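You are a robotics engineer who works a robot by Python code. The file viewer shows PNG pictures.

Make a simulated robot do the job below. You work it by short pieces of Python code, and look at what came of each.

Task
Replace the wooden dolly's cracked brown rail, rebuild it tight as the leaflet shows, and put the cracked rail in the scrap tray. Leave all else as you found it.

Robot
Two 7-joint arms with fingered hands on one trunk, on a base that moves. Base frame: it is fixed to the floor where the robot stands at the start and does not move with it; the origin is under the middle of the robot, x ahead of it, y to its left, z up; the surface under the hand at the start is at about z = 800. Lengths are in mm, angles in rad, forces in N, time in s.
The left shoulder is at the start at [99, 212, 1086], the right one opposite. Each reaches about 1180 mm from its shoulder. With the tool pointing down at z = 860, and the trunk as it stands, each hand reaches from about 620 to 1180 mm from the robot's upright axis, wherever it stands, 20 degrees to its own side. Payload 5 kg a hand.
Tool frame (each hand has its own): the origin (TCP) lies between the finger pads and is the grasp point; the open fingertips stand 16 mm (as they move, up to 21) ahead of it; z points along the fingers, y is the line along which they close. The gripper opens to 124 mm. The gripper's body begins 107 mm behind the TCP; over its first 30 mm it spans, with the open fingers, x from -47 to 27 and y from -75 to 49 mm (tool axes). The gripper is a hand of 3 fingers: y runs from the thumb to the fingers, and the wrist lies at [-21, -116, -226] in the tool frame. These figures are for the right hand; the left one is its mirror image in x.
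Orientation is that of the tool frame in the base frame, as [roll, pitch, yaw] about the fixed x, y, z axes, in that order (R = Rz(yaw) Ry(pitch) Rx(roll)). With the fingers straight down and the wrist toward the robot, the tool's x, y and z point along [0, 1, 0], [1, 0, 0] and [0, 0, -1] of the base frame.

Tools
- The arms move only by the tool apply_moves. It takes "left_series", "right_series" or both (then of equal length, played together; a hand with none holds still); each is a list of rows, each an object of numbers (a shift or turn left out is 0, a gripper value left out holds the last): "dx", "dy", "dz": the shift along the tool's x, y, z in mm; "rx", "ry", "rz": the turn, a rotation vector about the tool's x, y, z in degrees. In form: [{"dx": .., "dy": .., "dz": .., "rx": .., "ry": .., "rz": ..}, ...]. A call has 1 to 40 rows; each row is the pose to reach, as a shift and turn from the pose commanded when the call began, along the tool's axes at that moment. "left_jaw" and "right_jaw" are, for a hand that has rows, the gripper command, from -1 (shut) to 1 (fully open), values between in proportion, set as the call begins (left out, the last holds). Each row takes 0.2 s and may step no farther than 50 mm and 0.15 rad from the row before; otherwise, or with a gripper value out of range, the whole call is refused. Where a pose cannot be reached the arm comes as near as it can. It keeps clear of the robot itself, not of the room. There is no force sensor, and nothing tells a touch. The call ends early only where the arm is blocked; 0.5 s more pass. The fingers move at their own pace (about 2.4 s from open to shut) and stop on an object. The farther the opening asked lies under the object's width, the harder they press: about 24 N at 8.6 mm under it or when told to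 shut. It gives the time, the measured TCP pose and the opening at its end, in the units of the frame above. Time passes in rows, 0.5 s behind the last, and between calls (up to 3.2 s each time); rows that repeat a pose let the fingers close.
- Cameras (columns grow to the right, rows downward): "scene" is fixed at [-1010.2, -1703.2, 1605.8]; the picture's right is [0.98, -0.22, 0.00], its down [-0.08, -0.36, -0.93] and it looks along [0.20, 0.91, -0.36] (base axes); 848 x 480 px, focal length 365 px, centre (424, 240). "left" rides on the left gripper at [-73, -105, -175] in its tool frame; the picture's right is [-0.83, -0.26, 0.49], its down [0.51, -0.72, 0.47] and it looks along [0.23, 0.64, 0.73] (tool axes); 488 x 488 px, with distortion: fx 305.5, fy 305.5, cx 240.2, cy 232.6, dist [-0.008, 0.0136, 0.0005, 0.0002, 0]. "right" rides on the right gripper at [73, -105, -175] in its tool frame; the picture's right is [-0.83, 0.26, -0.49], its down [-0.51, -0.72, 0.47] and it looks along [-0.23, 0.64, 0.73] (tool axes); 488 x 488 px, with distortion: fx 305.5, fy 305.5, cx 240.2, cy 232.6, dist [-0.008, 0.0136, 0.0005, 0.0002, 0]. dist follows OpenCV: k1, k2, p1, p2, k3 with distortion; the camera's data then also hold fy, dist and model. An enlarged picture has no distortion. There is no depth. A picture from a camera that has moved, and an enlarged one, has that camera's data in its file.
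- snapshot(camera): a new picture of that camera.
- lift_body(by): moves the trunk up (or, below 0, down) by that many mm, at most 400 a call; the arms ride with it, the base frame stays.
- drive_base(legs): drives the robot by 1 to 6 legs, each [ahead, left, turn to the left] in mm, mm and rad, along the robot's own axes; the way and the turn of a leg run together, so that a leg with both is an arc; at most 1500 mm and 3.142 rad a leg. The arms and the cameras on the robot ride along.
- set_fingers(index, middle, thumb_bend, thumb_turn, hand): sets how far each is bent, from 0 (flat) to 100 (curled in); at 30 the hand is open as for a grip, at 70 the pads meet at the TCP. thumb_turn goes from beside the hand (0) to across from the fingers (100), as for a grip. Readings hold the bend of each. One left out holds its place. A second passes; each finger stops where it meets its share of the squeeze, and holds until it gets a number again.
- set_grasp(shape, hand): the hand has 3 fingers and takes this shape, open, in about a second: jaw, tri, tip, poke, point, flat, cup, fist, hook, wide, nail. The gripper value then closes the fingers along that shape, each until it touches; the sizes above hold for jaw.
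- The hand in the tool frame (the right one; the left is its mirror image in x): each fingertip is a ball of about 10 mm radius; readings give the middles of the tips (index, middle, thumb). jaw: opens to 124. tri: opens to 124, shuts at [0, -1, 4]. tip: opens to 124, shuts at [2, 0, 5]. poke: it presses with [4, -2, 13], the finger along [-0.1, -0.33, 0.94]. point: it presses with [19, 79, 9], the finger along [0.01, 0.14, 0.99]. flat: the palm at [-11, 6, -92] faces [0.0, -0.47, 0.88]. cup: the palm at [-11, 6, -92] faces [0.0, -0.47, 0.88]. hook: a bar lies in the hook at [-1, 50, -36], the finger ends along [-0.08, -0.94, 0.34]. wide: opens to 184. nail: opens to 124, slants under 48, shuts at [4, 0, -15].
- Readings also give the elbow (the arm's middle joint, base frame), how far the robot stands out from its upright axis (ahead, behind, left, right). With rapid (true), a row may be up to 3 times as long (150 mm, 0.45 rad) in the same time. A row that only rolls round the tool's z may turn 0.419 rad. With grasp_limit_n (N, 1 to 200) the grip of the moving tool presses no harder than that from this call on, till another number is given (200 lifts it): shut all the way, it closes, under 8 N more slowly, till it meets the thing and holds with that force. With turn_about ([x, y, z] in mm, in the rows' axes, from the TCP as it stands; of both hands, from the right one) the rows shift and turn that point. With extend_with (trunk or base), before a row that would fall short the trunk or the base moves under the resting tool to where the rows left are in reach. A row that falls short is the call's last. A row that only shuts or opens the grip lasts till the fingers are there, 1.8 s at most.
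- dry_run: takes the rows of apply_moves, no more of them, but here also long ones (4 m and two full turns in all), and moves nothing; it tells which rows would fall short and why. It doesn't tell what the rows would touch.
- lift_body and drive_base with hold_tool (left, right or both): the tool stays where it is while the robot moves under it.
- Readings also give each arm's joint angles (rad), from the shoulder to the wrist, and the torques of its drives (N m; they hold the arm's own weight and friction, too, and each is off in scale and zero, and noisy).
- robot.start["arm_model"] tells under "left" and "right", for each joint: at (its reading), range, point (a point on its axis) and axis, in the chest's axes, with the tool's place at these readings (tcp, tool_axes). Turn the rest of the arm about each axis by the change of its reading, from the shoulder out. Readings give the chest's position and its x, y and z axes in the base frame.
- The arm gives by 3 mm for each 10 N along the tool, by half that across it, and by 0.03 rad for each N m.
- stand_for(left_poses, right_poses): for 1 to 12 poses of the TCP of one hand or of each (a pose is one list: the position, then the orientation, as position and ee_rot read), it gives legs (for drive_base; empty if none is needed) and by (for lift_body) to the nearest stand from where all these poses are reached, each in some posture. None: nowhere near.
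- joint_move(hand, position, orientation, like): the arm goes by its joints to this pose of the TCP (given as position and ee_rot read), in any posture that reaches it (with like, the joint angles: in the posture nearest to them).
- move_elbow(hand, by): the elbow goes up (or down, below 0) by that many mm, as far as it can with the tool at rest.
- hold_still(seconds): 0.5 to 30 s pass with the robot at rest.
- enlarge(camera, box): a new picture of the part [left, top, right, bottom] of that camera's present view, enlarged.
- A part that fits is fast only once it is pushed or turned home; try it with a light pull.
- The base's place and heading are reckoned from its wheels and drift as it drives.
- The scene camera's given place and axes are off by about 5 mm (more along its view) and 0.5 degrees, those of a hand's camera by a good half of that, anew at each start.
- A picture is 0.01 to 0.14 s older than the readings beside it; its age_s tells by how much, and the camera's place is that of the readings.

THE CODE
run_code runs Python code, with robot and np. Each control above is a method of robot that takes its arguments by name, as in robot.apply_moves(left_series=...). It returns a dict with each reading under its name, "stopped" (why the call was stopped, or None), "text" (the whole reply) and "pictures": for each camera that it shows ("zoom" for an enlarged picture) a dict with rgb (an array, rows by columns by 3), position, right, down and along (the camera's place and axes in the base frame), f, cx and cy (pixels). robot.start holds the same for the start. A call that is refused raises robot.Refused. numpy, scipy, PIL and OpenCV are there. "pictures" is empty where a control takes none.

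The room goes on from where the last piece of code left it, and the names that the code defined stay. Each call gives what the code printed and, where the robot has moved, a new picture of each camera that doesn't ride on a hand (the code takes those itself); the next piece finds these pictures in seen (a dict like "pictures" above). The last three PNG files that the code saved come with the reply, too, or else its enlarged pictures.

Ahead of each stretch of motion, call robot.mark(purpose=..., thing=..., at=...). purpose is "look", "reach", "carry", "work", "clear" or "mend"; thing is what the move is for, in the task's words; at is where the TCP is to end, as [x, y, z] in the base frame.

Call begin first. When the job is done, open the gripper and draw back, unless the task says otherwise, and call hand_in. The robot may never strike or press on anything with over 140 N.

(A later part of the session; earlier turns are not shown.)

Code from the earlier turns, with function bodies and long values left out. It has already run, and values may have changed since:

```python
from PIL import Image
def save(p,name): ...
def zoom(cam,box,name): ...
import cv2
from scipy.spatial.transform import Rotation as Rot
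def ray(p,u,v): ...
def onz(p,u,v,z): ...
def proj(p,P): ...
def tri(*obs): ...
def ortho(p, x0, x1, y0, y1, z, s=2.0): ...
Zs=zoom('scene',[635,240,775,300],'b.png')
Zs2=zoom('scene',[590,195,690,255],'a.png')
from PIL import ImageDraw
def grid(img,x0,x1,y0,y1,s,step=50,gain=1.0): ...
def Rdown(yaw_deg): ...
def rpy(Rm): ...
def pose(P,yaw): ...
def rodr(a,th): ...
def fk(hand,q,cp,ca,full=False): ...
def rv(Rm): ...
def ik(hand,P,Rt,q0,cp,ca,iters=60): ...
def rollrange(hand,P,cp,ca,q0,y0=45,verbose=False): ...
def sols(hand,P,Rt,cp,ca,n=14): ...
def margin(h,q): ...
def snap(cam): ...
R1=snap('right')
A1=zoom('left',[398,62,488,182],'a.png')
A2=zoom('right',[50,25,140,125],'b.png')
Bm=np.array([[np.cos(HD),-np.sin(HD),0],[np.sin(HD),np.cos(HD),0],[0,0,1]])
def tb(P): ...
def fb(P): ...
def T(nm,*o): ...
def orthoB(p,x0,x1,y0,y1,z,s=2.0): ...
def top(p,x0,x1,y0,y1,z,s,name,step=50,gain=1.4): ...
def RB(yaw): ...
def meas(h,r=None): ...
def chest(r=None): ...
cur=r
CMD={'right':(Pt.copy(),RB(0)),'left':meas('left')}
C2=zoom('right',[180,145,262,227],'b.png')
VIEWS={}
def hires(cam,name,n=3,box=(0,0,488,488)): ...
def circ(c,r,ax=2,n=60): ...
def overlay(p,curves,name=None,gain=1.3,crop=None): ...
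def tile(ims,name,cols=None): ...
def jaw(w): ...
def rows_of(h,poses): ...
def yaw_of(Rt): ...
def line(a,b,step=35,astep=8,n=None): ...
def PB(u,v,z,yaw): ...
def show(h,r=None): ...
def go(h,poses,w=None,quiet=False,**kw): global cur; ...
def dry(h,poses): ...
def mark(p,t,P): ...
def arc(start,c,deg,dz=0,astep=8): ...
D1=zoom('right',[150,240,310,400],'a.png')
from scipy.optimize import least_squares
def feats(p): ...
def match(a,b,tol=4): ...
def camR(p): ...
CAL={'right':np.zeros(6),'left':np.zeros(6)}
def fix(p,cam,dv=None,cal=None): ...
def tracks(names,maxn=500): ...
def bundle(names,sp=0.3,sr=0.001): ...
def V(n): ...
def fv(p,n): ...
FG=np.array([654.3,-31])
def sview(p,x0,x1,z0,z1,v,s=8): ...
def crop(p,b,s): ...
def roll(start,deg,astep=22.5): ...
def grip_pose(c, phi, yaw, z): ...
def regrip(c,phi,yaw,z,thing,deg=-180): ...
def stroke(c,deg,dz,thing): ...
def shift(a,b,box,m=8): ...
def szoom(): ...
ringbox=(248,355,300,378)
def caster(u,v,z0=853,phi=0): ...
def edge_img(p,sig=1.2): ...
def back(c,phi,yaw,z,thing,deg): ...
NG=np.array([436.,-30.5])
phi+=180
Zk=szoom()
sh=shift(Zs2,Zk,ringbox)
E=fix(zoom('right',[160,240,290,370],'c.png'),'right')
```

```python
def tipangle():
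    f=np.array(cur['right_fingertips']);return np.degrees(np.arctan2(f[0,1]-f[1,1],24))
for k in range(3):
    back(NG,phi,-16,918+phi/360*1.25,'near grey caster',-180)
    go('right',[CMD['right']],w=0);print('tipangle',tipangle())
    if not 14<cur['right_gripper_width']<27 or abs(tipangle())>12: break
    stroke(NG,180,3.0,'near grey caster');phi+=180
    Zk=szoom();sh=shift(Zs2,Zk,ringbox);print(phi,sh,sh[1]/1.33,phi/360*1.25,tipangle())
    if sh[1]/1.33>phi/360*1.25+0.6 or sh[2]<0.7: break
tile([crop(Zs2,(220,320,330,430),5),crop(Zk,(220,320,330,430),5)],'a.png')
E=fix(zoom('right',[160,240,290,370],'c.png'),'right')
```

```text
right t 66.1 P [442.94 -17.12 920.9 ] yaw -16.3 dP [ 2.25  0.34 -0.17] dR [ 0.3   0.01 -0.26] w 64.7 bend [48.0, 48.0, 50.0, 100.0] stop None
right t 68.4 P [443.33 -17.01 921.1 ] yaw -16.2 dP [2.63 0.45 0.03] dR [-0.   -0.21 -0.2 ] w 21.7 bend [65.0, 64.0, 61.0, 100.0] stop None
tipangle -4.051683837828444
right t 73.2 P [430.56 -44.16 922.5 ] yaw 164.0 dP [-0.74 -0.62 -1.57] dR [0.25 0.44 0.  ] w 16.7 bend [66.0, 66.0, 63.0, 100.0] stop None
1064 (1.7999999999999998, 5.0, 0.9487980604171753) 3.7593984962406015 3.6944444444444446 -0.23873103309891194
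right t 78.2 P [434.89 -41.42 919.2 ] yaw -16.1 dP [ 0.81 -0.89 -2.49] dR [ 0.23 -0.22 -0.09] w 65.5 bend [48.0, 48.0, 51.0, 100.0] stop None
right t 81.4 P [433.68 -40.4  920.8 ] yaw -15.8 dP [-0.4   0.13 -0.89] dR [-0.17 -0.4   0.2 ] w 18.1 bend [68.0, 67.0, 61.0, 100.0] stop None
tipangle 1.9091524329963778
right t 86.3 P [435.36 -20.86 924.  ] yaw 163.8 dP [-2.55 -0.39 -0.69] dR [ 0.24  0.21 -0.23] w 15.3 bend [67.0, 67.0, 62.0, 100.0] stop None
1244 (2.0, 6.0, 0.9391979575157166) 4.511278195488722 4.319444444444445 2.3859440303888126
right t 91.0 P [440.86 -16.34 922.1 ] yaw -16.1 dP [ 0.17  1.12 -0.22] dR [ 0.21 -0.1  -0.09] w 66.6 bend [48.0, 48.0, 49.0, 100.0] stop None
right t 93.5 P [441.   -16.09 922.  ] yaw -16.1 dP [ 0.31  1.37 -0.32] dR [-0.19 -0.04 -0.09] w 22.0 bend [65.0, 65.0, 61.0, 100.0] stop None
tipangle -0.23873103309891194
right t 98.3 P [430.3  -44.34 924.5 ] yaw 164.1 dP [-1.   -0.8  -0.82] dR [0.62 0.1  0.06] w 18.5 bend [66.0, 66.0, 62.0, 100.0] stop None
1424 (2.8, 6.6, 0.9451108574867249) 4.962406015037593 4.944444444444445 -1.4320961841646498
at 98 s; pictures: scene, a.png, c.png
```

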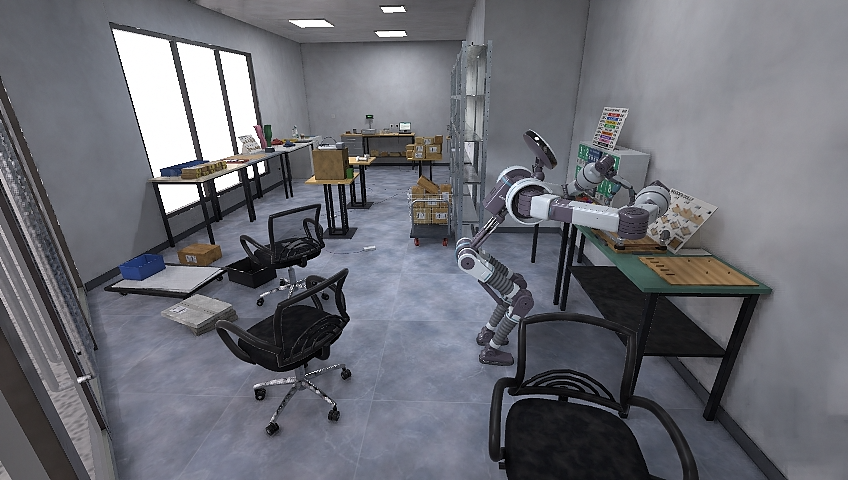

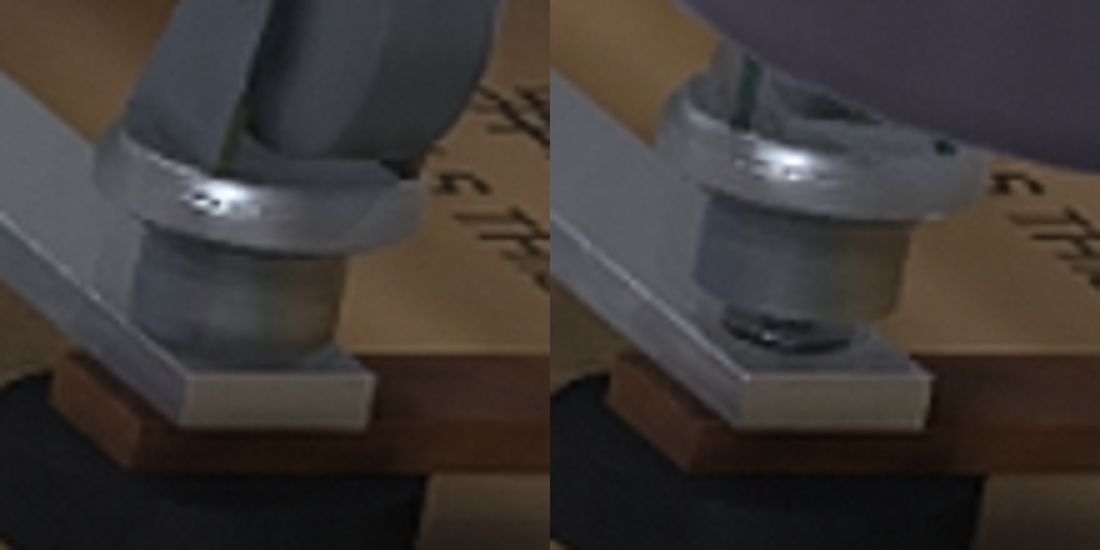

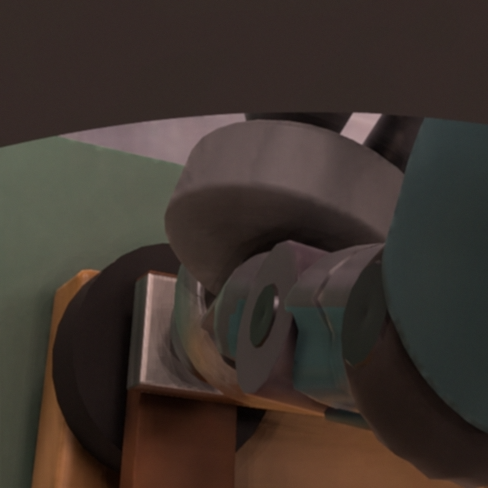

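```python
print(cur['right_joint angles'],tb(cur['right_elbow']),cur['chest position'],tb(cur['left_position']))
for k in range(2):
    back(NG,phi,-16,918+phi/360*1.25,'near grey caster',-180)
    print(cur['right_joint angles'],tb(cur['right_elbow']))
    go('right',[CMD['right']],w=0);print('tipangle',tipangle())
    if not 14<cur['right_gripper_width']<27 or abs(tipangle())>12: break
    stroke(NG,180,3.0,'near grey caster');phi+=180
    Zk=szoom();sh=shift(Zs2,Zk,ringbox);print(phi,sh,sh[1]/1.33,phi/360*1.25,tipangle())
    print(cur['right_joint angles'],tb(cur['right_elbow']))
    if sh[1]/1.33>phi/360*1.25+0.6 or sh[2]<0.7: break
tile([crop(Zs2,(220,320,330,430),5),crop(Zk,(220,320,330,430),5)],'a.png')
E=fix(zoom('right',[160,240,290,370],'c.png'),'right')
```

```text
[2.197, 0.805, -1.442, 1.792, 2.246, -1.847, -1.744] [ 273.39 -399.67 1091.3 ] [-57.9, 148.4, 1100.3] [ 510.76  213.26 1007.7 ]
right t 103.6 P [433.29 -40.51 923.1 ] yaw -16.0 dP [-0.79  0.02  0.16] dR [ 0.09 -0.3  -0.03] w 66.0 bend [49.0, 48.0, 50.0, 100.0] stop None
[2.382, 0.976, -1.59, 2.395, 1.087, -1.658, 1.667] [ 212.97 -457.95 1137.  ]
right t 106.3 P [433.39 -40.48 923.1 ] yaw -16.0 dP [-0.69  0.05  0.16] dR [ 0.04 -0.28 -0.03] w 21.2 bend [65.0, 66.0, 61.0, 100.0] stop None
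tipangle 2.1475854282985085
right t 111.2 P [438.2  -19.46 925.2 ] yaw 164.1 dP [ 0.28  1.01 -0.74] dR [0.62 0.51 0.06] w 16.2 bend [66.0, 67.0, 62.0, 100.0] stop None
1604 (4.0, 9.2, 0.9273026585578918) 6.917293233082706 5.569444444444445 2.624220027782056
[2.192, 0.75, -1.429, 1.761, 2.25, -1.843, -1.719] [ 296.93 -384.91 1093.1 ]
at 111 s; pictures: scene, a.png, c.png
```

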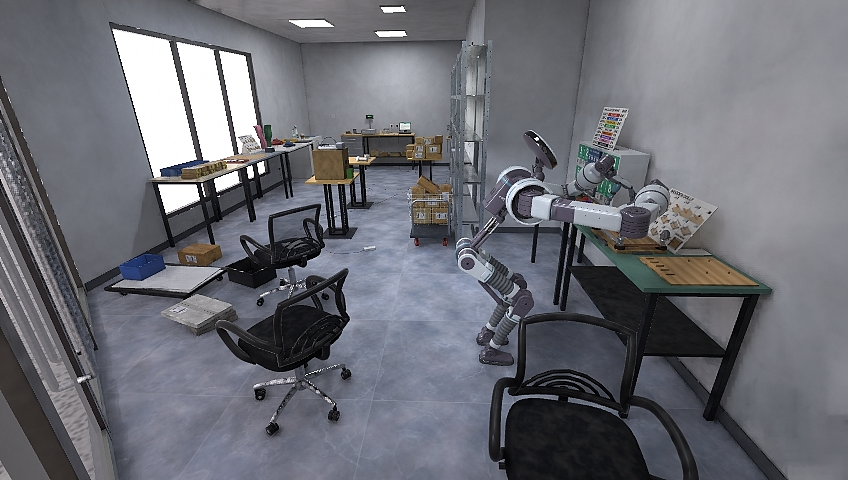

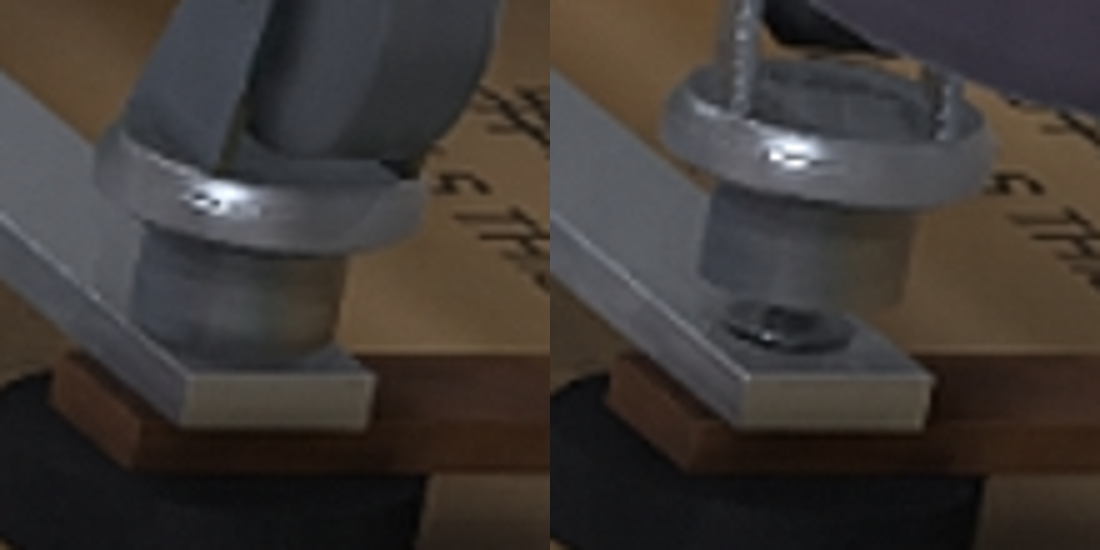

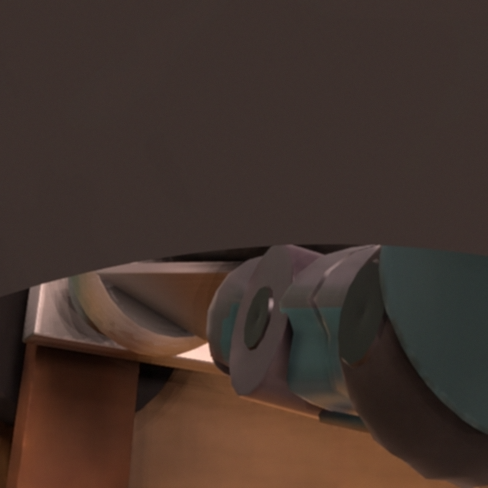

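```python
def smooth(ws,step=30,astep=8):
    # ws: list of (u,v,z,yaw) in bench axes; rounded corners, even pace
    W=np.array(ws,float)
    for _ in range(2):
        if len(W)<3:break
        N=[W[0]]
        for i in range(len(W)-1):
            a,b=W[i],W[i+1]
            if i>0:N.append(.75*a+.25*b)
            if i<len(W)-2:N.append(.25*a+.75*b)
        N.append(W[-1]);W=np.array(N)
    d=np.diff(W,axis=0);c=np.maximum(np.linalg.norm(d[:,:3],axis=1)/step,np.abs(d[:,3])/astep);s=np.r_[0,np.cumsum(c)]
    n=max(1,int(np.ceil(s[-1])));t=np.linspace(0,s[-1],n+1)[1:]
    return [PB(*[np.interp(x,s,W[:,k]) for k in range(4)]) for x in t]
def here(h,yaw=None):
    P,Rt=CMD[h];y=yaw_of(Rt)
    if yaw is not None: y+=360*round((yaw-y)/360)
    return (*tb(P),y)
print('peg near right (R1 at z 818)',tb(onz(fix(R1,'right'),236,175,818)),'near left',tb(onz(fix(R1,'right'),175,135,818)))
s=here('right',164)
up=line(CMD['right'],PB(s[0],s[1],s[2]+16,s[3]),step=8)
p=up+smooth([(s[0],s[1],s[2]+16,s[3]),(s[0],s[1],s[2]+45,s[3]-10),(520,-200,970,90),(700,-310,950,10),(718,-315,925,0)])
print(len(p));dry('right',p)
mark('carry','near grey caster',p[-1][0])
go('right',p)
H=hires('right','R6',4);Image.fromarray(H['rgb']).resize((976,976)).save('b.png')
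zoom('scene',[608,222,648,252],'c.png');
zoom('scene',[670,225,750,280],'a.png');
```

```text
peg near right (R1 at z 818) [ 725.19 -301.82  818.  ] near left [ 723.85 -167.23  818.  ]
23
every row is in reach
right fingertips at the last pose, as now bent (base frame): [[627.0, -489.0, 920.0], [620.0, -512.0, 920.0], [587.0, -487.0, 922.0]]
right t 116.4 P [ 718.58 -313.92  925.1 ] yaw 0.1 dP [0.58 1.08 0.1 ] dR [ 0.   -0.38  0.13] w 12.4 bend [69.0, 67.0, 64.0, 100.0] stop None
at 116 s; pictures: scene, b.png, c.png, a.png
```

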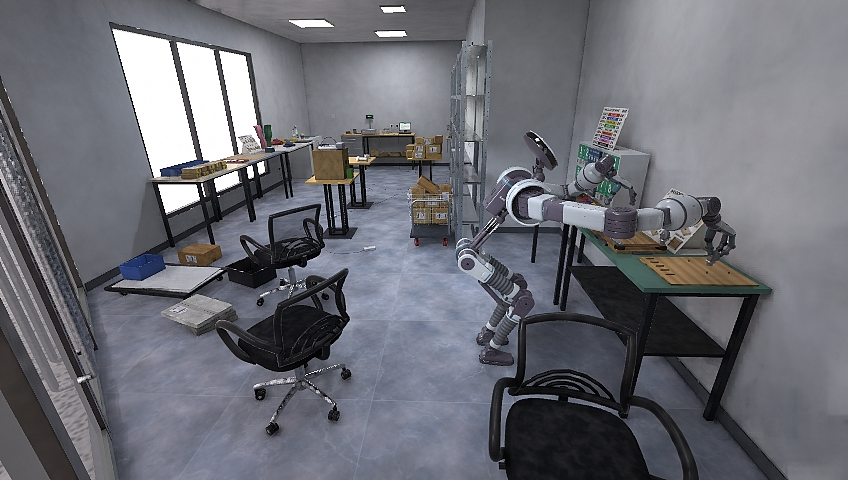

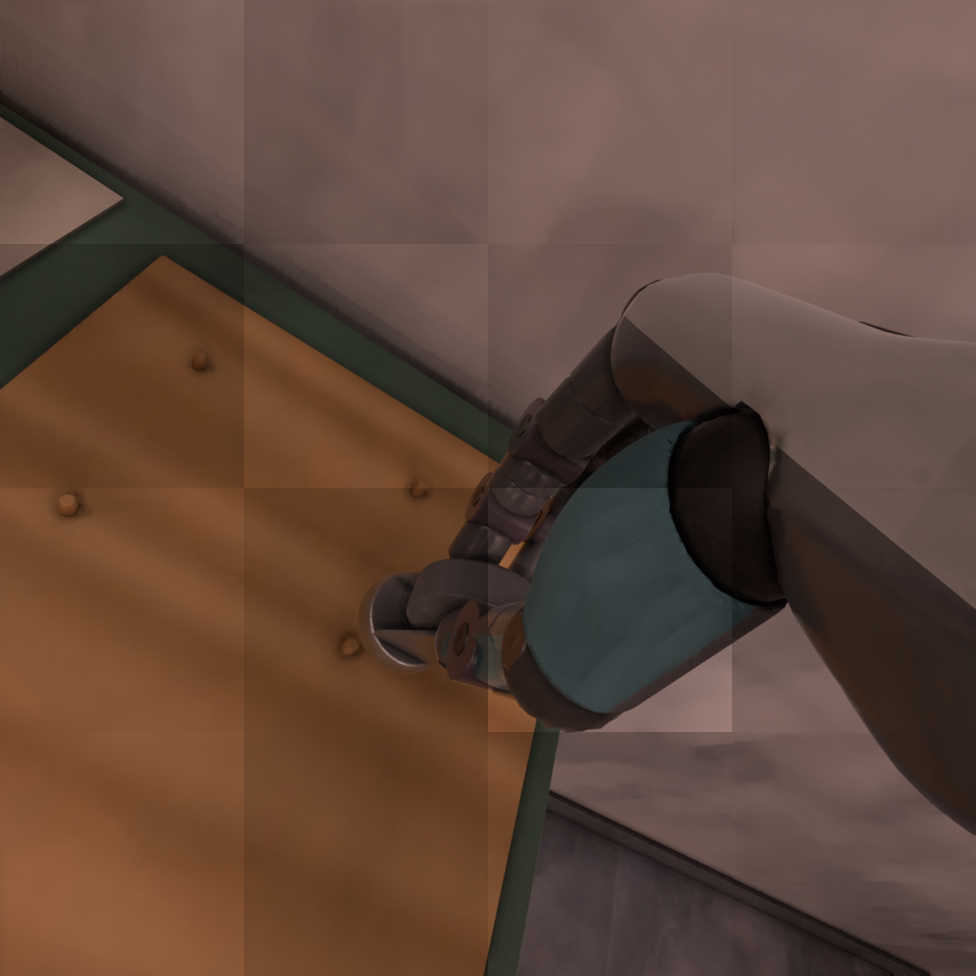

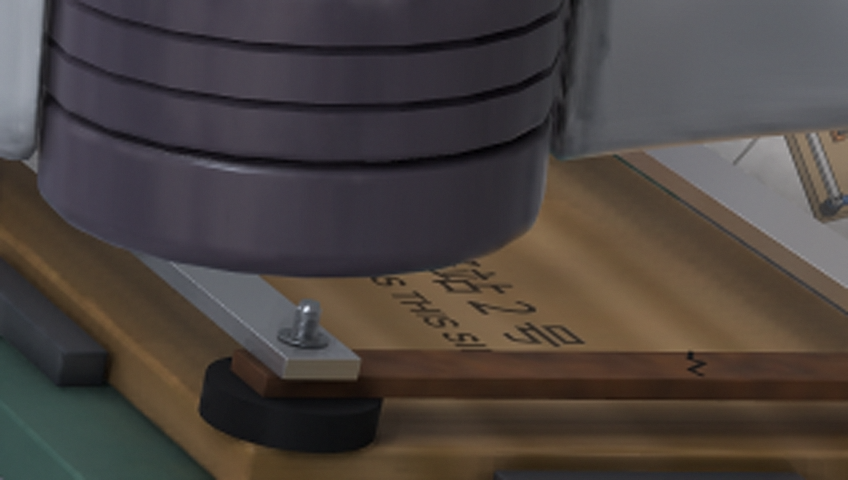

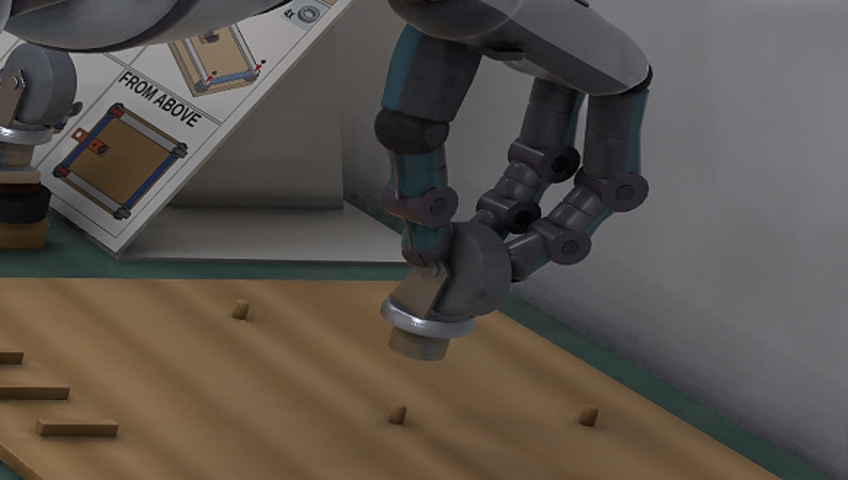

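```python
print(cur['right_fingertips'])
G1=fix(zoom('right',[160,260,270,370],'a.png'),'right')
G2=zoom('scene',[698,243,726,278],'b.png')
R1f=fix(R1,'right');R6=fix(VIEWS['R6'],'right')
T('board corner',(R1f,180,85),(R6,326,511))
for nm,a,b in [('nl',(175,134),(136,1008)),('fl',(194,109),(402,718)),('fr',(248,145),(838,974)),('nr',(236,174),(700,1290))]: T(nm,(R1f,*a),(R6,*b))
print('wall',tb(onz(R6,600,560,802)))
tile([crop(R1,(160,75,270,195),8)],'c.png')
```

```text
[[7.6, 12.5, 4.2], [-15.9, 15.5, 5.9], [1.0, -19.3, 3.2]]
board corner [ 877.35 -111.88  812.12] [0.3, 0.3]
nl [ 721.93 -167.06  821.42] [0.4, 0.4]
fl [ 822.45 -166.19  820.01] [0.4, 0.4]
fr [ 817.36 -297.89  827.42] [0.8, 0.8]
nr [ 722.27 -300.23  822.53] [0.1, 0.1]
wall [ 933.75 -173.44  802.  ]
at 116 s; pictures: a.png, b.png, c.png
```

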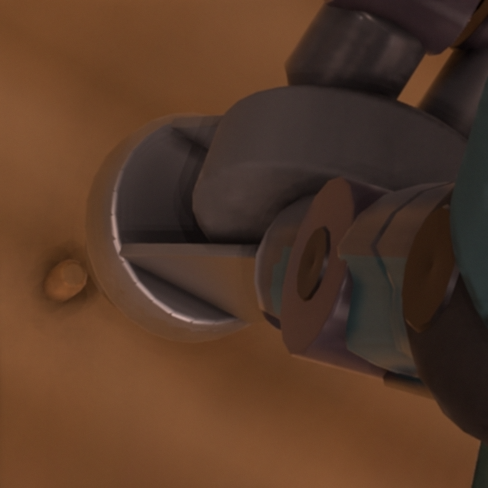

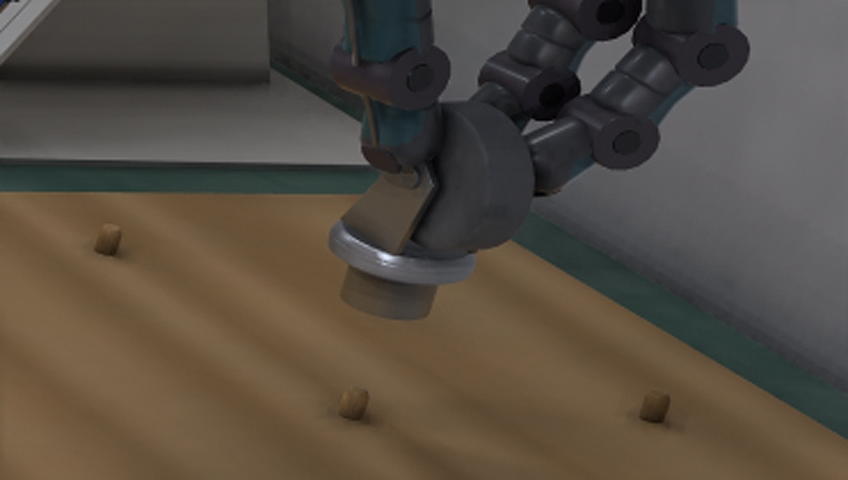

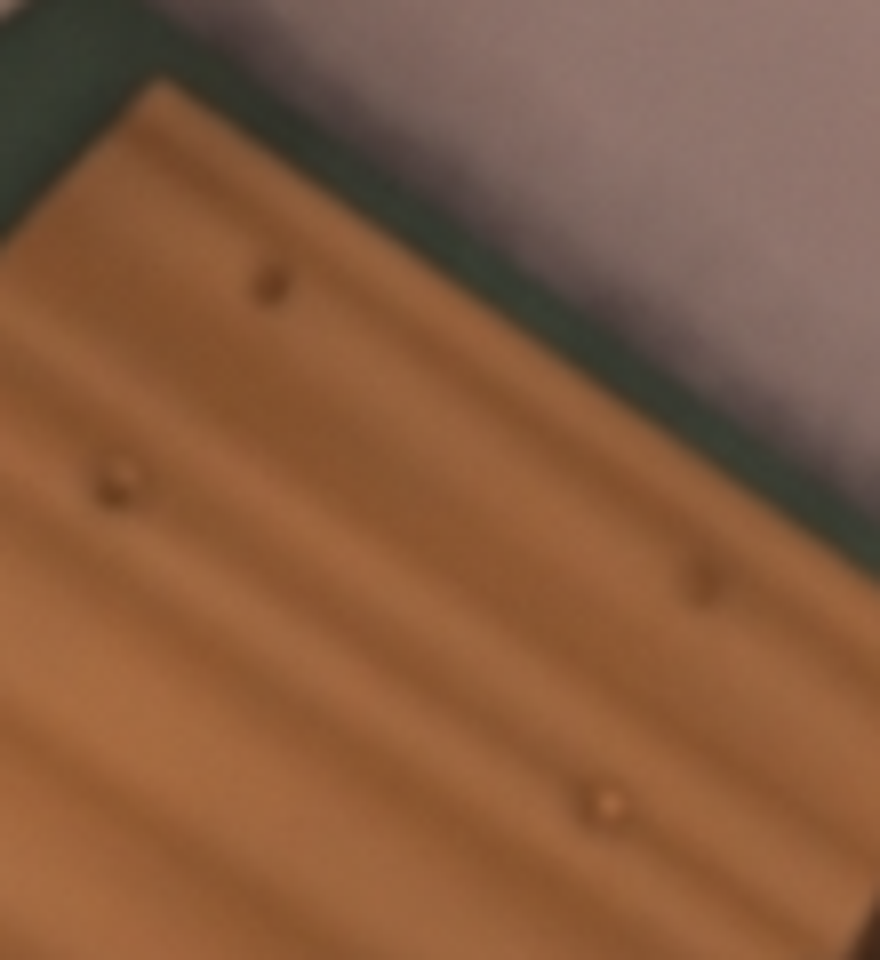

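```python
PEG={k:tb(onz(p,*uv,821))[:2] for k,p,uv in [('nl',R6,(138,1005)),('fl',R6,(403,718)),('fr',R6,(840,974)),('nr',G1,(69,272))]};print(PEG)
# scene camera correction from known points
obsS=[(G2,(110,228),[*PEG['nl'],821]),(G2,(356,392),[*PEG['nr'],821]),(G2,(658,394),[*PEG['fr'],821]),(Zs,(475,163),[877.3,-111.9,812]),(Zs2,(604,315),[639.3,-43,910]),(Zs2,(593,399),[642.3,-46,853]),(Zs2,(266,266),[541.7,215.4,847.6])]
CAL['scene']=np.zeros(6)
def rs(x):
    c={'scene':x};return np.r_[np.concatenate([(proj(fix(p,'scene',cal=c),fb(P))[0]-uv)/p['f']*2200/1.0 for p,uv,P in obsS]),x[:3]/10,x[3:]/0.02]
s=least_squares(rs,np.zeros(6),x_scale=[1,1,1,.001,.001,.001],loss='soft_l1');CAL['scene']=s.x;print(s.x*[1,1,1,57.3,57.3,57.3],s.fun[:-6].reshape(-1,2))
from scipy.spatial import ConvexHull
CPAR=dict(rr=20.3,wr=25.,ww=9.,wz=57.)
def cparts(par=CPAR):
    ring=np.vstack([circ([0,0,z],r) for z,r in[(15.5,par['rr']-2),(17.5,par['rr']),(20,par['rr']),(22,par['rr']-2)]])
    boss=np.vstack([circ([0,0,z],12.5) for z in(0,15)])
    wheel=np.vstack([circ([x,-12,par['wz']],r,0) for x,r in[(-par['ww'],par['wr']-2.5),(-par['ww']+2.5,par['wr']),(par['ww']-2.5,par['wr']),(par['ww'],par['wr']-2.5)]])
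    return ring,boss,wheel
def xf(x,pts): return pts@(Rot.from_euler('xy',x[3:5],degrees=True)*Rot.from_euler('z',x[5],degrees=True)).as_matrix().T+np.array(x[:3])
def sil(p,pts):
    uv=proj(p,pts@Bm.T);h=ConvexHull(uv).vertices;return pts[np.r_[h,h[0]]]
def cdraw(p,x,**k): return overlay(p,[sil(p,xf(x,c)) for c in cparts()],**k)
G2f=fix(G2,'scene')
x0=[719,-300,859,0,0,0]
tile([cdraw(G1,x0),cdraw(G2f,x0,crop=(200,0,688,480)),cdraw(fv(C2,'R2'),[*FG,853,0,0,0]),cdraw(fv(A1,'L2'),[*FG,853,0,0,0]),cdraw(fix(Zs2,'scene'),[435,-30.5,853,0,0,0],crop=(190,260,350,440)).resize((432,486)),cdraw(fv(D1,'R3'),[435,-30.5,853,0,0,0])],'a.png',3)
```

```text
{'nl': array([ 722.74, -167.22]), 'fl': array([ 821.72, -167.03]), 'fr': array([ 822.7 , -300.61]), 'nr': array([ 724.02, -300.56])}
[12.4   0.47 -7.77 -0.34 -0.76  0.33] [[ 1.19  0.35]
 [ 0.04 -0.11]
 [-0.53  1.12]
 [-0.65 -0.45]
 [ 1.47 -0.58]
 [ 0.24 -2.41]
 [-1.61  1.88]]
at 116 s; pictures: a.png
```

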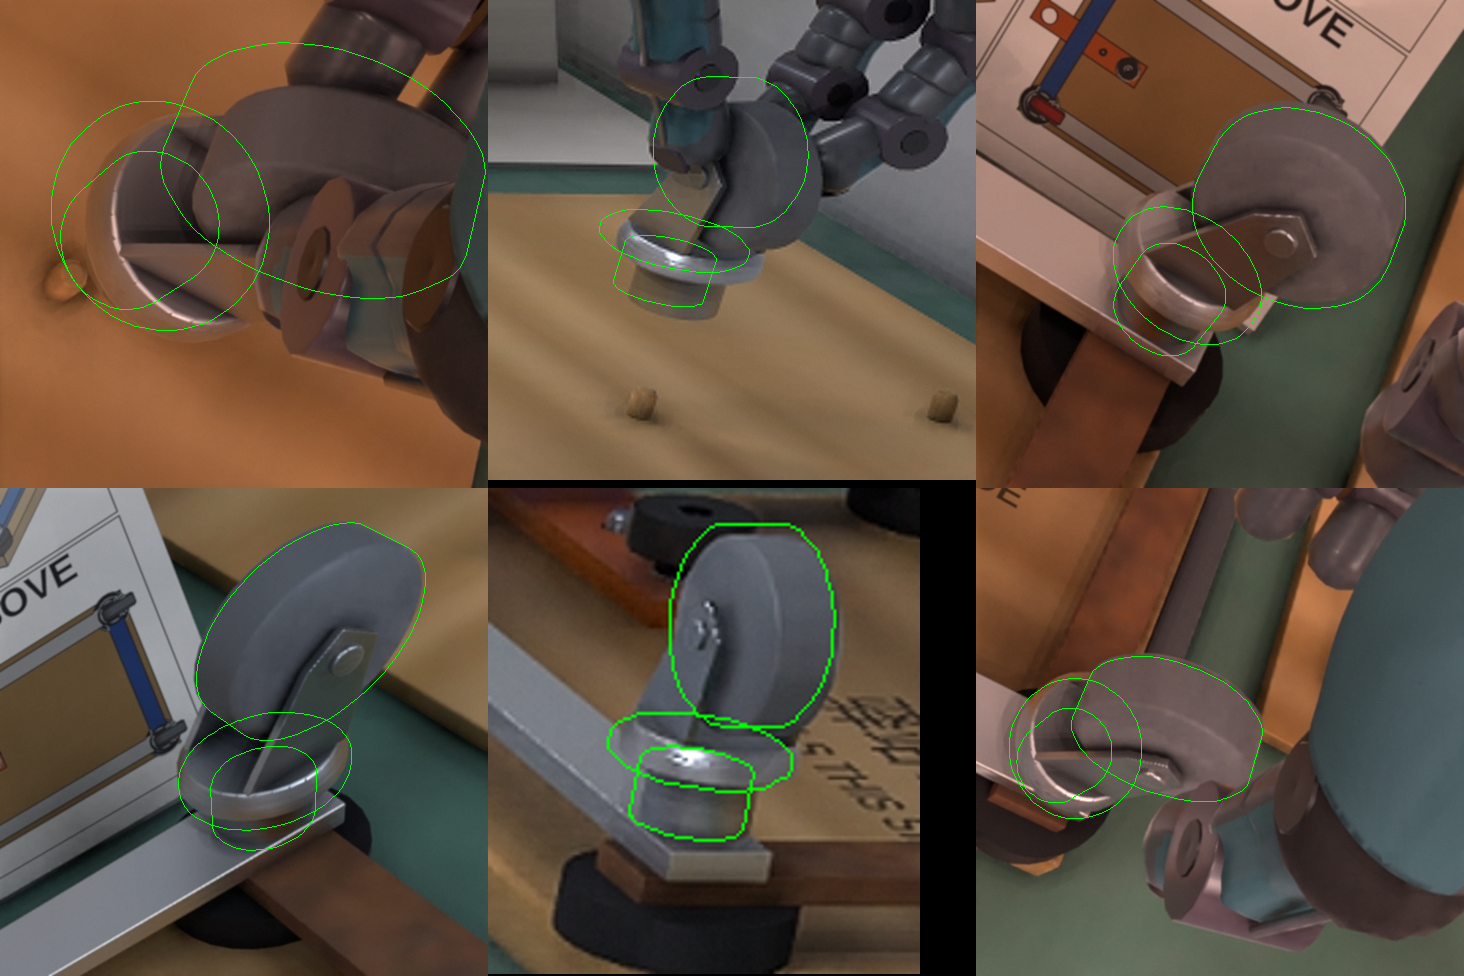

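```python
from scipy.ndimage import map_coordinates
def resample(p,c,sp=5):
    uv=proj(p,c@Bm.T);s=np.r_[0,np.cumsum(np.linalg.norm(np.diff(uv,axis=0),axis=1))];t=np.arange(sp/2,s[-1],sp)
    Q=np.stack([np.interp(t,s,c[:,k]) for k in range(3)],1)
    f=lambda t:np.stack([np.interp(t,s,uv[:,k]) for k in range(2)],1)
    d=f(t+1.5)-f(t-1.5);d/=np.linalg.norm(d,axis=1)[:,None]+1e-9
    return Q,np.stack([d[:,1],-d[:,0]],1)
def edges(p,uv,n,rad):
    if 'g' not in p: p['g']=edge_img(p)
    gx,gy=p['g'];t=np.arange(-rad,rad+.01,.5);xy=uv[:,None,:]+t[None,:,None]*n[:,None,:];e=0
    for k in range(3):
        a=map_coordinates(gx[...,k],[xy[...,1],xy[...,0]],order=1);b=map_coordinates(gy[...,k],[xy[...,1],xy[...,0]],order=1)
        e=e+(a*n[:,:1]+b*n[:,1:])**2
    e=np.sqrt(e);sc=np.minimum(e,0.25+0.25*e)*np.exp(-.5*(t/(rad*.9))**2);i=sc.argmax(1);m=e[np.arange(len(i)),i]
    return t[i],m*((i>0)&(i<len(t)-1))
def inpoly(uv,poly): return np.array([cv2.pointPolygonTest(np.array(poly,np.float32),(float(a),float(b)),False)>=0 for a,b in uv])
def fit(views,x0,curves,sig,rads=(12,8,5,3,3),xfun=None,thr=0.06):
    # views: list of (pic,keep(uv,k)); curves(p,x) gives model-frame curves
    xfun=xfun or xf;x=np.array(x0,float);x0=x.copy()
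    for rad in rads:
        D=[]
        for p,keep in views:
            for k,c in enumerate(curves(p,x)):
                W=xfun(x,c);uv=proj(p,W@Bm.T);s=np.r_[0,np.cumsum(np.linalg.norm(np.diff(uv,axis=0),axis=1))];t=np.arange(2,s[-1],4)
                if len(t)==0: continue
                Q=np.stack([np.interp(t,s,c[:,j]) for j in range(3)],1);f=lambda t:np.stack([np.interp(t,s,uv[:,j]) for j in range(2)],1)
                d=f(t+1.5)-f(t-1.5);d/=np.linalg.norm(d,axis=1)[:,None]+1e-9;n=np.stack([d[:,1],-d[:,0]],1);u=proj(p,xfun(x,Q)@Bm.T)
                h,w=p['rgb'].shape[:2];ok=(u[:,0]>3)&(u[:,1]>3)&(u[:,0]<w-4)&(u[:,1]<h-4)
                if keep: ok&=keep(u,k)
                if not ok.any(): continue
                o,m=edges(p,u[ok],n[ok],rad);g=m>thr
                if g.any(): D.append((p,Q[ok][g],(u[ok]+o[:,None]*n[ok])[g],n[ok][g]))
        def res(y): return np.r_[np.concatenate([((proj(p,xfun(y,Q)@Bm.T)-U)*n).sum(1) for p,Q,U,n in D])]
        sc=max(1,rad/4)
        def rr(y):
            e=res(y);return np.r_[np.sign(e)*np.sqrt(np.log1p((e/sc)**2))*0.5,(y-x0)/np.array(sig)]
        s=least_squares(rr,x);x=s.x
    e=res(x);return x,(len(e),round(float(np.median(np.abs(e))),2)),D
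def csil(p,x):
    out=[]
    for c in cparts():
        uv=proj(p,xf(x,c)@Bm.T);h=ConvexHull(uv).vertices;out.append(c[np.r_[h,h[0]]])
    return out
def keepG1(u,k): return inpoly(u,[(40,60),(205,60),(205,130),(150,200),(150,280),(235,325),(235,400),(40,400)]) if k==0 else (np.zeros(len(u),bool) if k==1 else inpoly(u,[(160,60),(470,60),(455,190),(260,190),(250,235),(160,240)]))
def keepG2(u,k): return [inpoly(u,[(300,200),(345,215),(345,240),(470,255),(500,255),(500,330),(300,330)]),inpoly(u,[(300,270),(460,290),(460,350),(300,350)]),inpoly(u,[(445,80),(560,80),(560,260),(445,260)])][k]
x,q,D=fit([(G1,keepG1),(G2f,keepG2)],[721,-303,854,0,0,0],csil,[10,10,10,6,6,6]);print(x,q)
tile([cdraw(G1,x),cdraw(G2f,x,crop=(200,0,688,480))],'a.png')
```

```text
[ 723.3  -301.93  855.84    2.94   -3.24    3.31] (257, 0.89)
at 116 s; pictures: a.png
```

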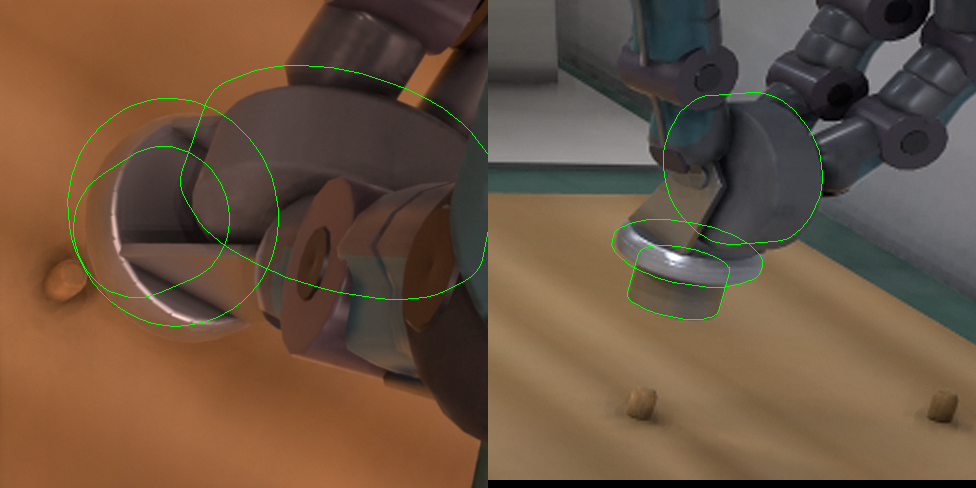

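```python
rc=T('ring',(G1,192,229),(G2f,402,251))
wc=T('wheel',(G1,335,190),(G2f,458,175));print(wc-rc)
x,q,D=fit([(G1,keepG1),(G2f,keepG2)],[rc[0],rc[1],rc[2]-18.7,0,0,0],csil,[10,10,10,8,8,8],rads=(10,8,5,3,3));print(x,q)
def ddraw(im,D,p,off=(0,0)):
    d=ImageDraw.Draw(im)
    for pp,Q,U,n in D:
        if pp is p:
            for u,v in U: d.ellipse([u-off[0]-1,v-off[1]-1,u-off[0]+1,v-off[1]+1],fill=(255,0,0))
    return im
tile([ddraw(cdraw(G1,x),D,G1),ddraw(cdraw(G2f,x,crop=(200,0,688,480)),D,G2f,(200,0))],'a.png')
```

```text
ring [ 719.66 -306.56  876.79] [0.6, 0.6]
wheel [ 721.79 -317.49  909.82] [0.5, 0.5]
[  2.13 -10.93  33.03]
[ 720.33 -306.16  857.81    0.95   -1.24    1.97] (313, 0.5)
at 116 s; pictures: a.png
```

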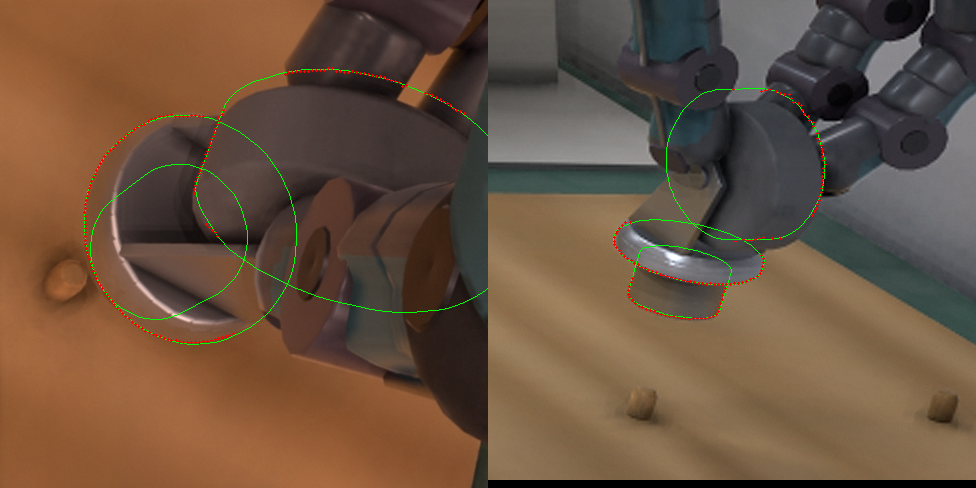

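```python
vA1,vA2,vC2=fv(A1,'L2'),fix(A2,'right'),fv(C2,'R2')
def partfit(k,views,x0):
    c0=cparts()[k];ctr=(c0.max(0)+c0.min(0))/2
    def xfun(x,Q):
        s=np.array([x[3],x[3],x[4]]) if k<2 else np.array([x[4],x[3],x[3]])
        return (Q-ctr)*s+x[:3]
    def cur_(p,x):
        uv=proj(p,xfun(x,c0)@Bm.T);h=ConvexHull(uv).vertices;return [c0[np.r_[h,h[0]]]]
    x,q,D=fit(views,list(x0)+[1,1],cur_,[5,5,5,.1,.2],xfun=xfun,rads=(10,6,4,3))
    print(k,x,q);return [ddraw(overlay(p,[xfun(x,cur_(p,x)[0])]),D,p) for p,_ in views]
ims=partfit(2,[(vA1,lambda u,k:~inpoly(u,[(280,130),(385,130),(385,280),(250,280)])),(vA2,lambda u,k:~inpoly(u,[(130,150),(280,150),(280,300),(130,300)])),(vC2,lambda u,k:~inpoly(u,[(150,200),(300,200),(300,320),(150,320)]))],[654.3,-43,910])
ims+=partfit(0,[(vA1,lambda u,k:u[:,1]>255),(vA2,lambda u,k:(u[:,1]>278)|(u[:,0]<165)),(vC2,lambda u,k:(u[:,1]>305)|(u[:,0]<195))],[654.3,-31,874])
tile(ims,'a.png',3)
```

```text
2 [655.55 -42.75 910.21   0.99   1.  ] (357, 0.47)
0 [655.5  -30.83 874.61   0.99   0.94] (195, 0.52)
at 116 s; pictures: a.png
```

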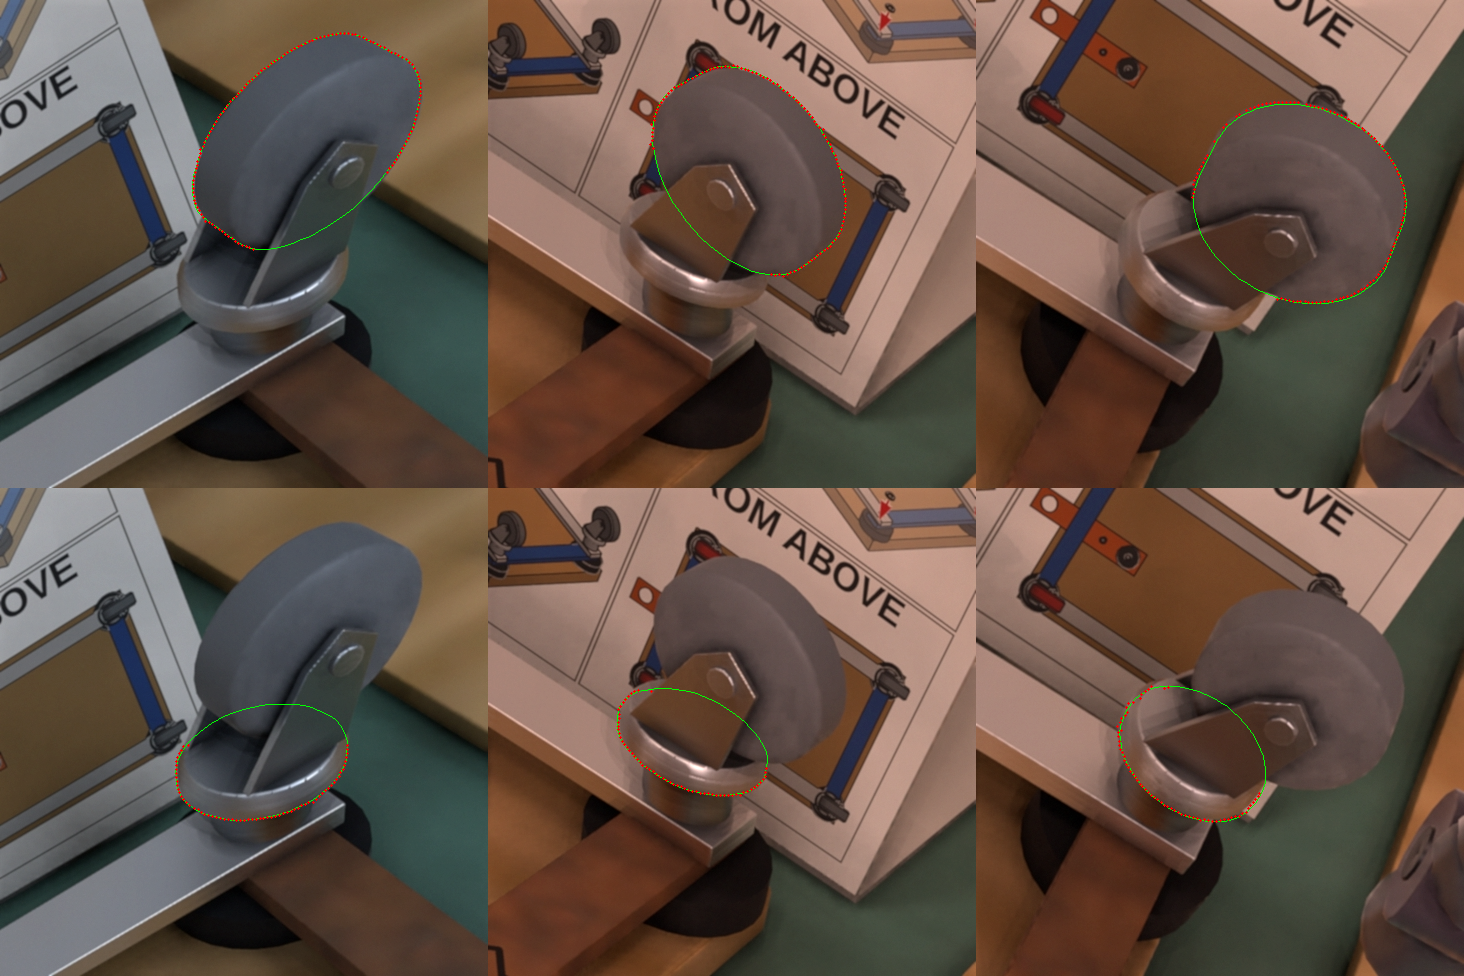

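```python
def cparts():
    ring=np.vstack([circ([0,0,z],r) for z,r in[(16.55,18.1),(18.4,20.1),(20.8,20.1),(22.65,18.1)]])
    boss=np.vstack([circ([0,0,z],12.5) for z in(0.3,16)])
    wheel=np.vstack([circ([x,-12,55.2],r,0) for x,r in[(-9,22.3),(-6.5,24.8),(6.5,24.8),(9,22.3)]])
    return ring,boss,wheel
x,q,D=fit([(G1,keepG1),(G2f,keepG2)],[rc[0],rc[1],rc[2]-19.6,0,0,0],csil,[10,10,10,8,8,8],rads=(10,8,5,3,3));print(x,q)
tile([ddraw(cdraw(G1,x),D,G1),ddraw(cdraw(G2f,x,crop=(200,0,688,480)),D,G2f,(200,0))],'a.png')
x1,q,D=fit([(G1,keepG1)],x,csil,[10,10,10,8,8,8],rads=(5,3,3));print('hand only',x1,q)
```

```text
[ 720.77 -305.29  856.83    2.66   -2.43    3.  ] (356, 0.48)
hand only [ 720.92 -305.49  856.62    2.41   -2.57    2.92] (200, 0.48)
at 116 s; pictures: a.png
```

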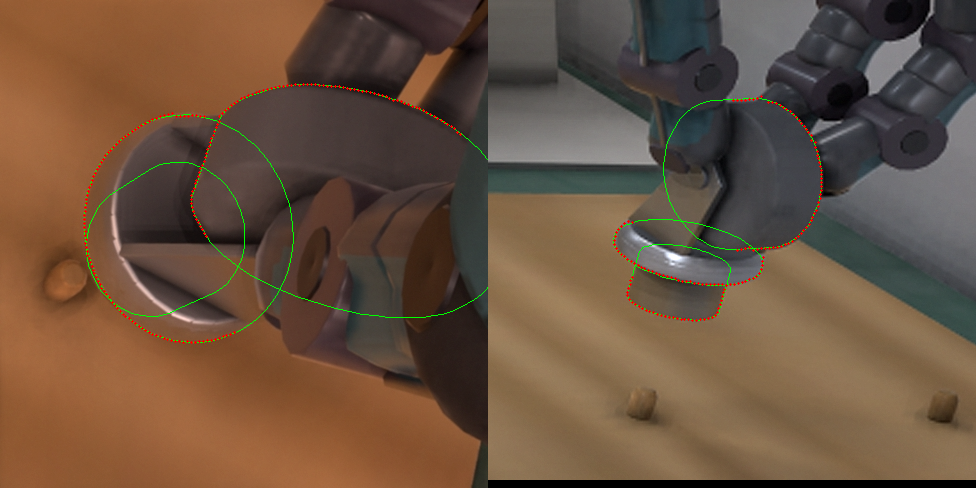

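```python
def objR(x): return (Rot.from_euler('xy',x[3:5],degrees=True)*Rot.from_euler('z',x[5],degrees=True)).as_matrix()
def moveobj(h,x,xd,base=None):
    # commanded pose that takes the held thing from pose x to pose xd (bench axes)
    P,Rt=base or CMD[h];Q=Bm@objR(xd)@objR(x).T@Bm.T
    return (fb(xd[:3])+Q@(P-fb(x[:3])),Q@Rt)
tgt=moveobj('right',x,[*PEG['nr'],826,0,0,x[5]])
mark('carry','near grey caster',tgt[0])
go('right',line(CMD['right'],tgt,step=8))
G1=fix(zoom('right',[160,260,270,370],'a.png'),'right');G2f=fix(zoom('scene',[698,243,726,278],'b.png'),'scene')
x,q,D=fit([(G1,keepG1)],[*PEG['nr'],826,0,0,x[5]],csil,[10,10,10,8,8,8],rads=(8,5,3,3));print(x,q,PEG['nr'])
tile([ddraw(cdraw(G1,x),D,G1),cdraw(G2f,x,crop=(200,0,688,480))],'a.png')
```

```text
right t 117.9 P [ 723.83 -306.99  892.8 ] yaw -0.2 dP [-0.31  0.11 -1.8 ] dR [-0.03 -0.16 -0.04] w 12.7 bend [69.0, 66.0, 64.0, 100.0] stop None
[ 729.41 -303.44  810.13    1.05    1.44    9.22] (173, 0.56) [ 724.02 -300.56]
at 118 s; pictures: scene, b.png, a.png
```

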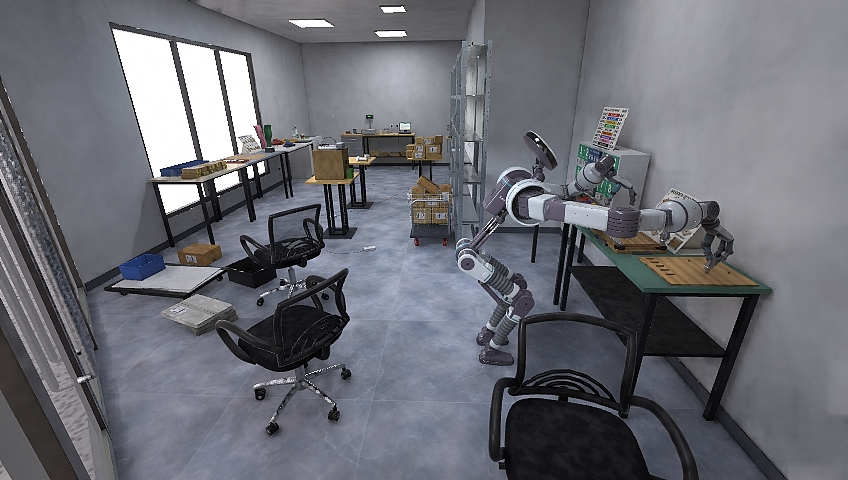

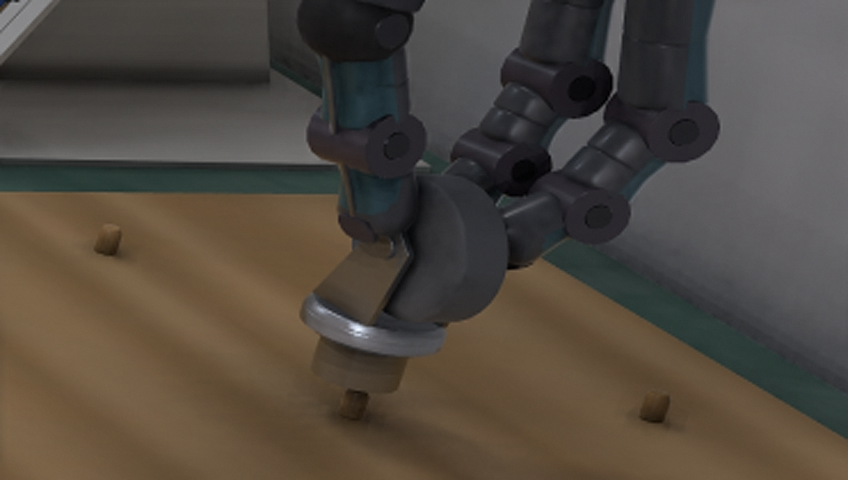

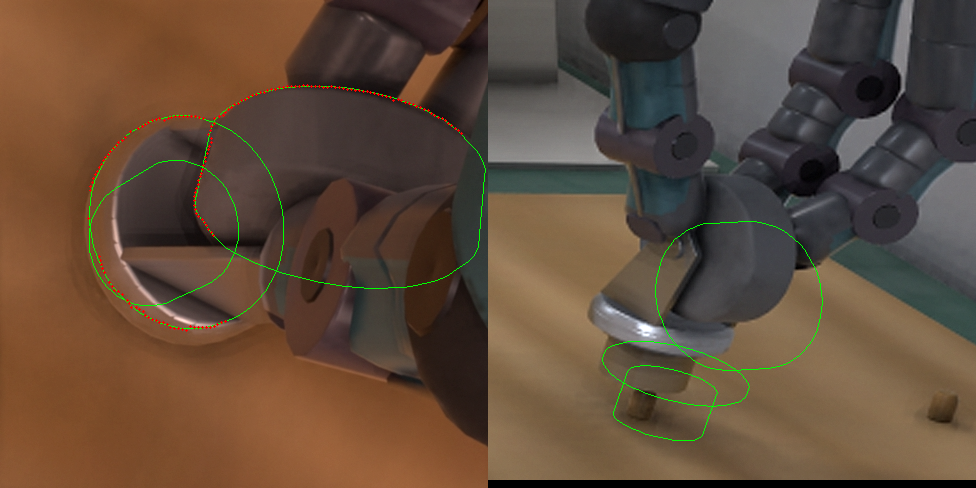

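```python
kG2=lambda u,k:keepG2(u-np.array([-28,72]),k)
x,q,D=fit([(G1,keepG1),(G2f,kG2)],[723.3,-301.7,824,0,0,3],csil,[10,10,10,8,8,8],rads=(5,4,3,3),thr=0.04);print(x,q,PEG['nr'])
tile([ddraw(cdraw(G1,x),D,G1),ddraw(cdraw(G2f,x,crop=(200,0,688,480)),D,G2f,(200,0))],'a.png')
```

```text
[ 723.66 -303.07  825.07   -3.21   -1.18    5.72] (308, 0.54) [ 724.02 -300.56]
at 118 s; pictures: a.png
```

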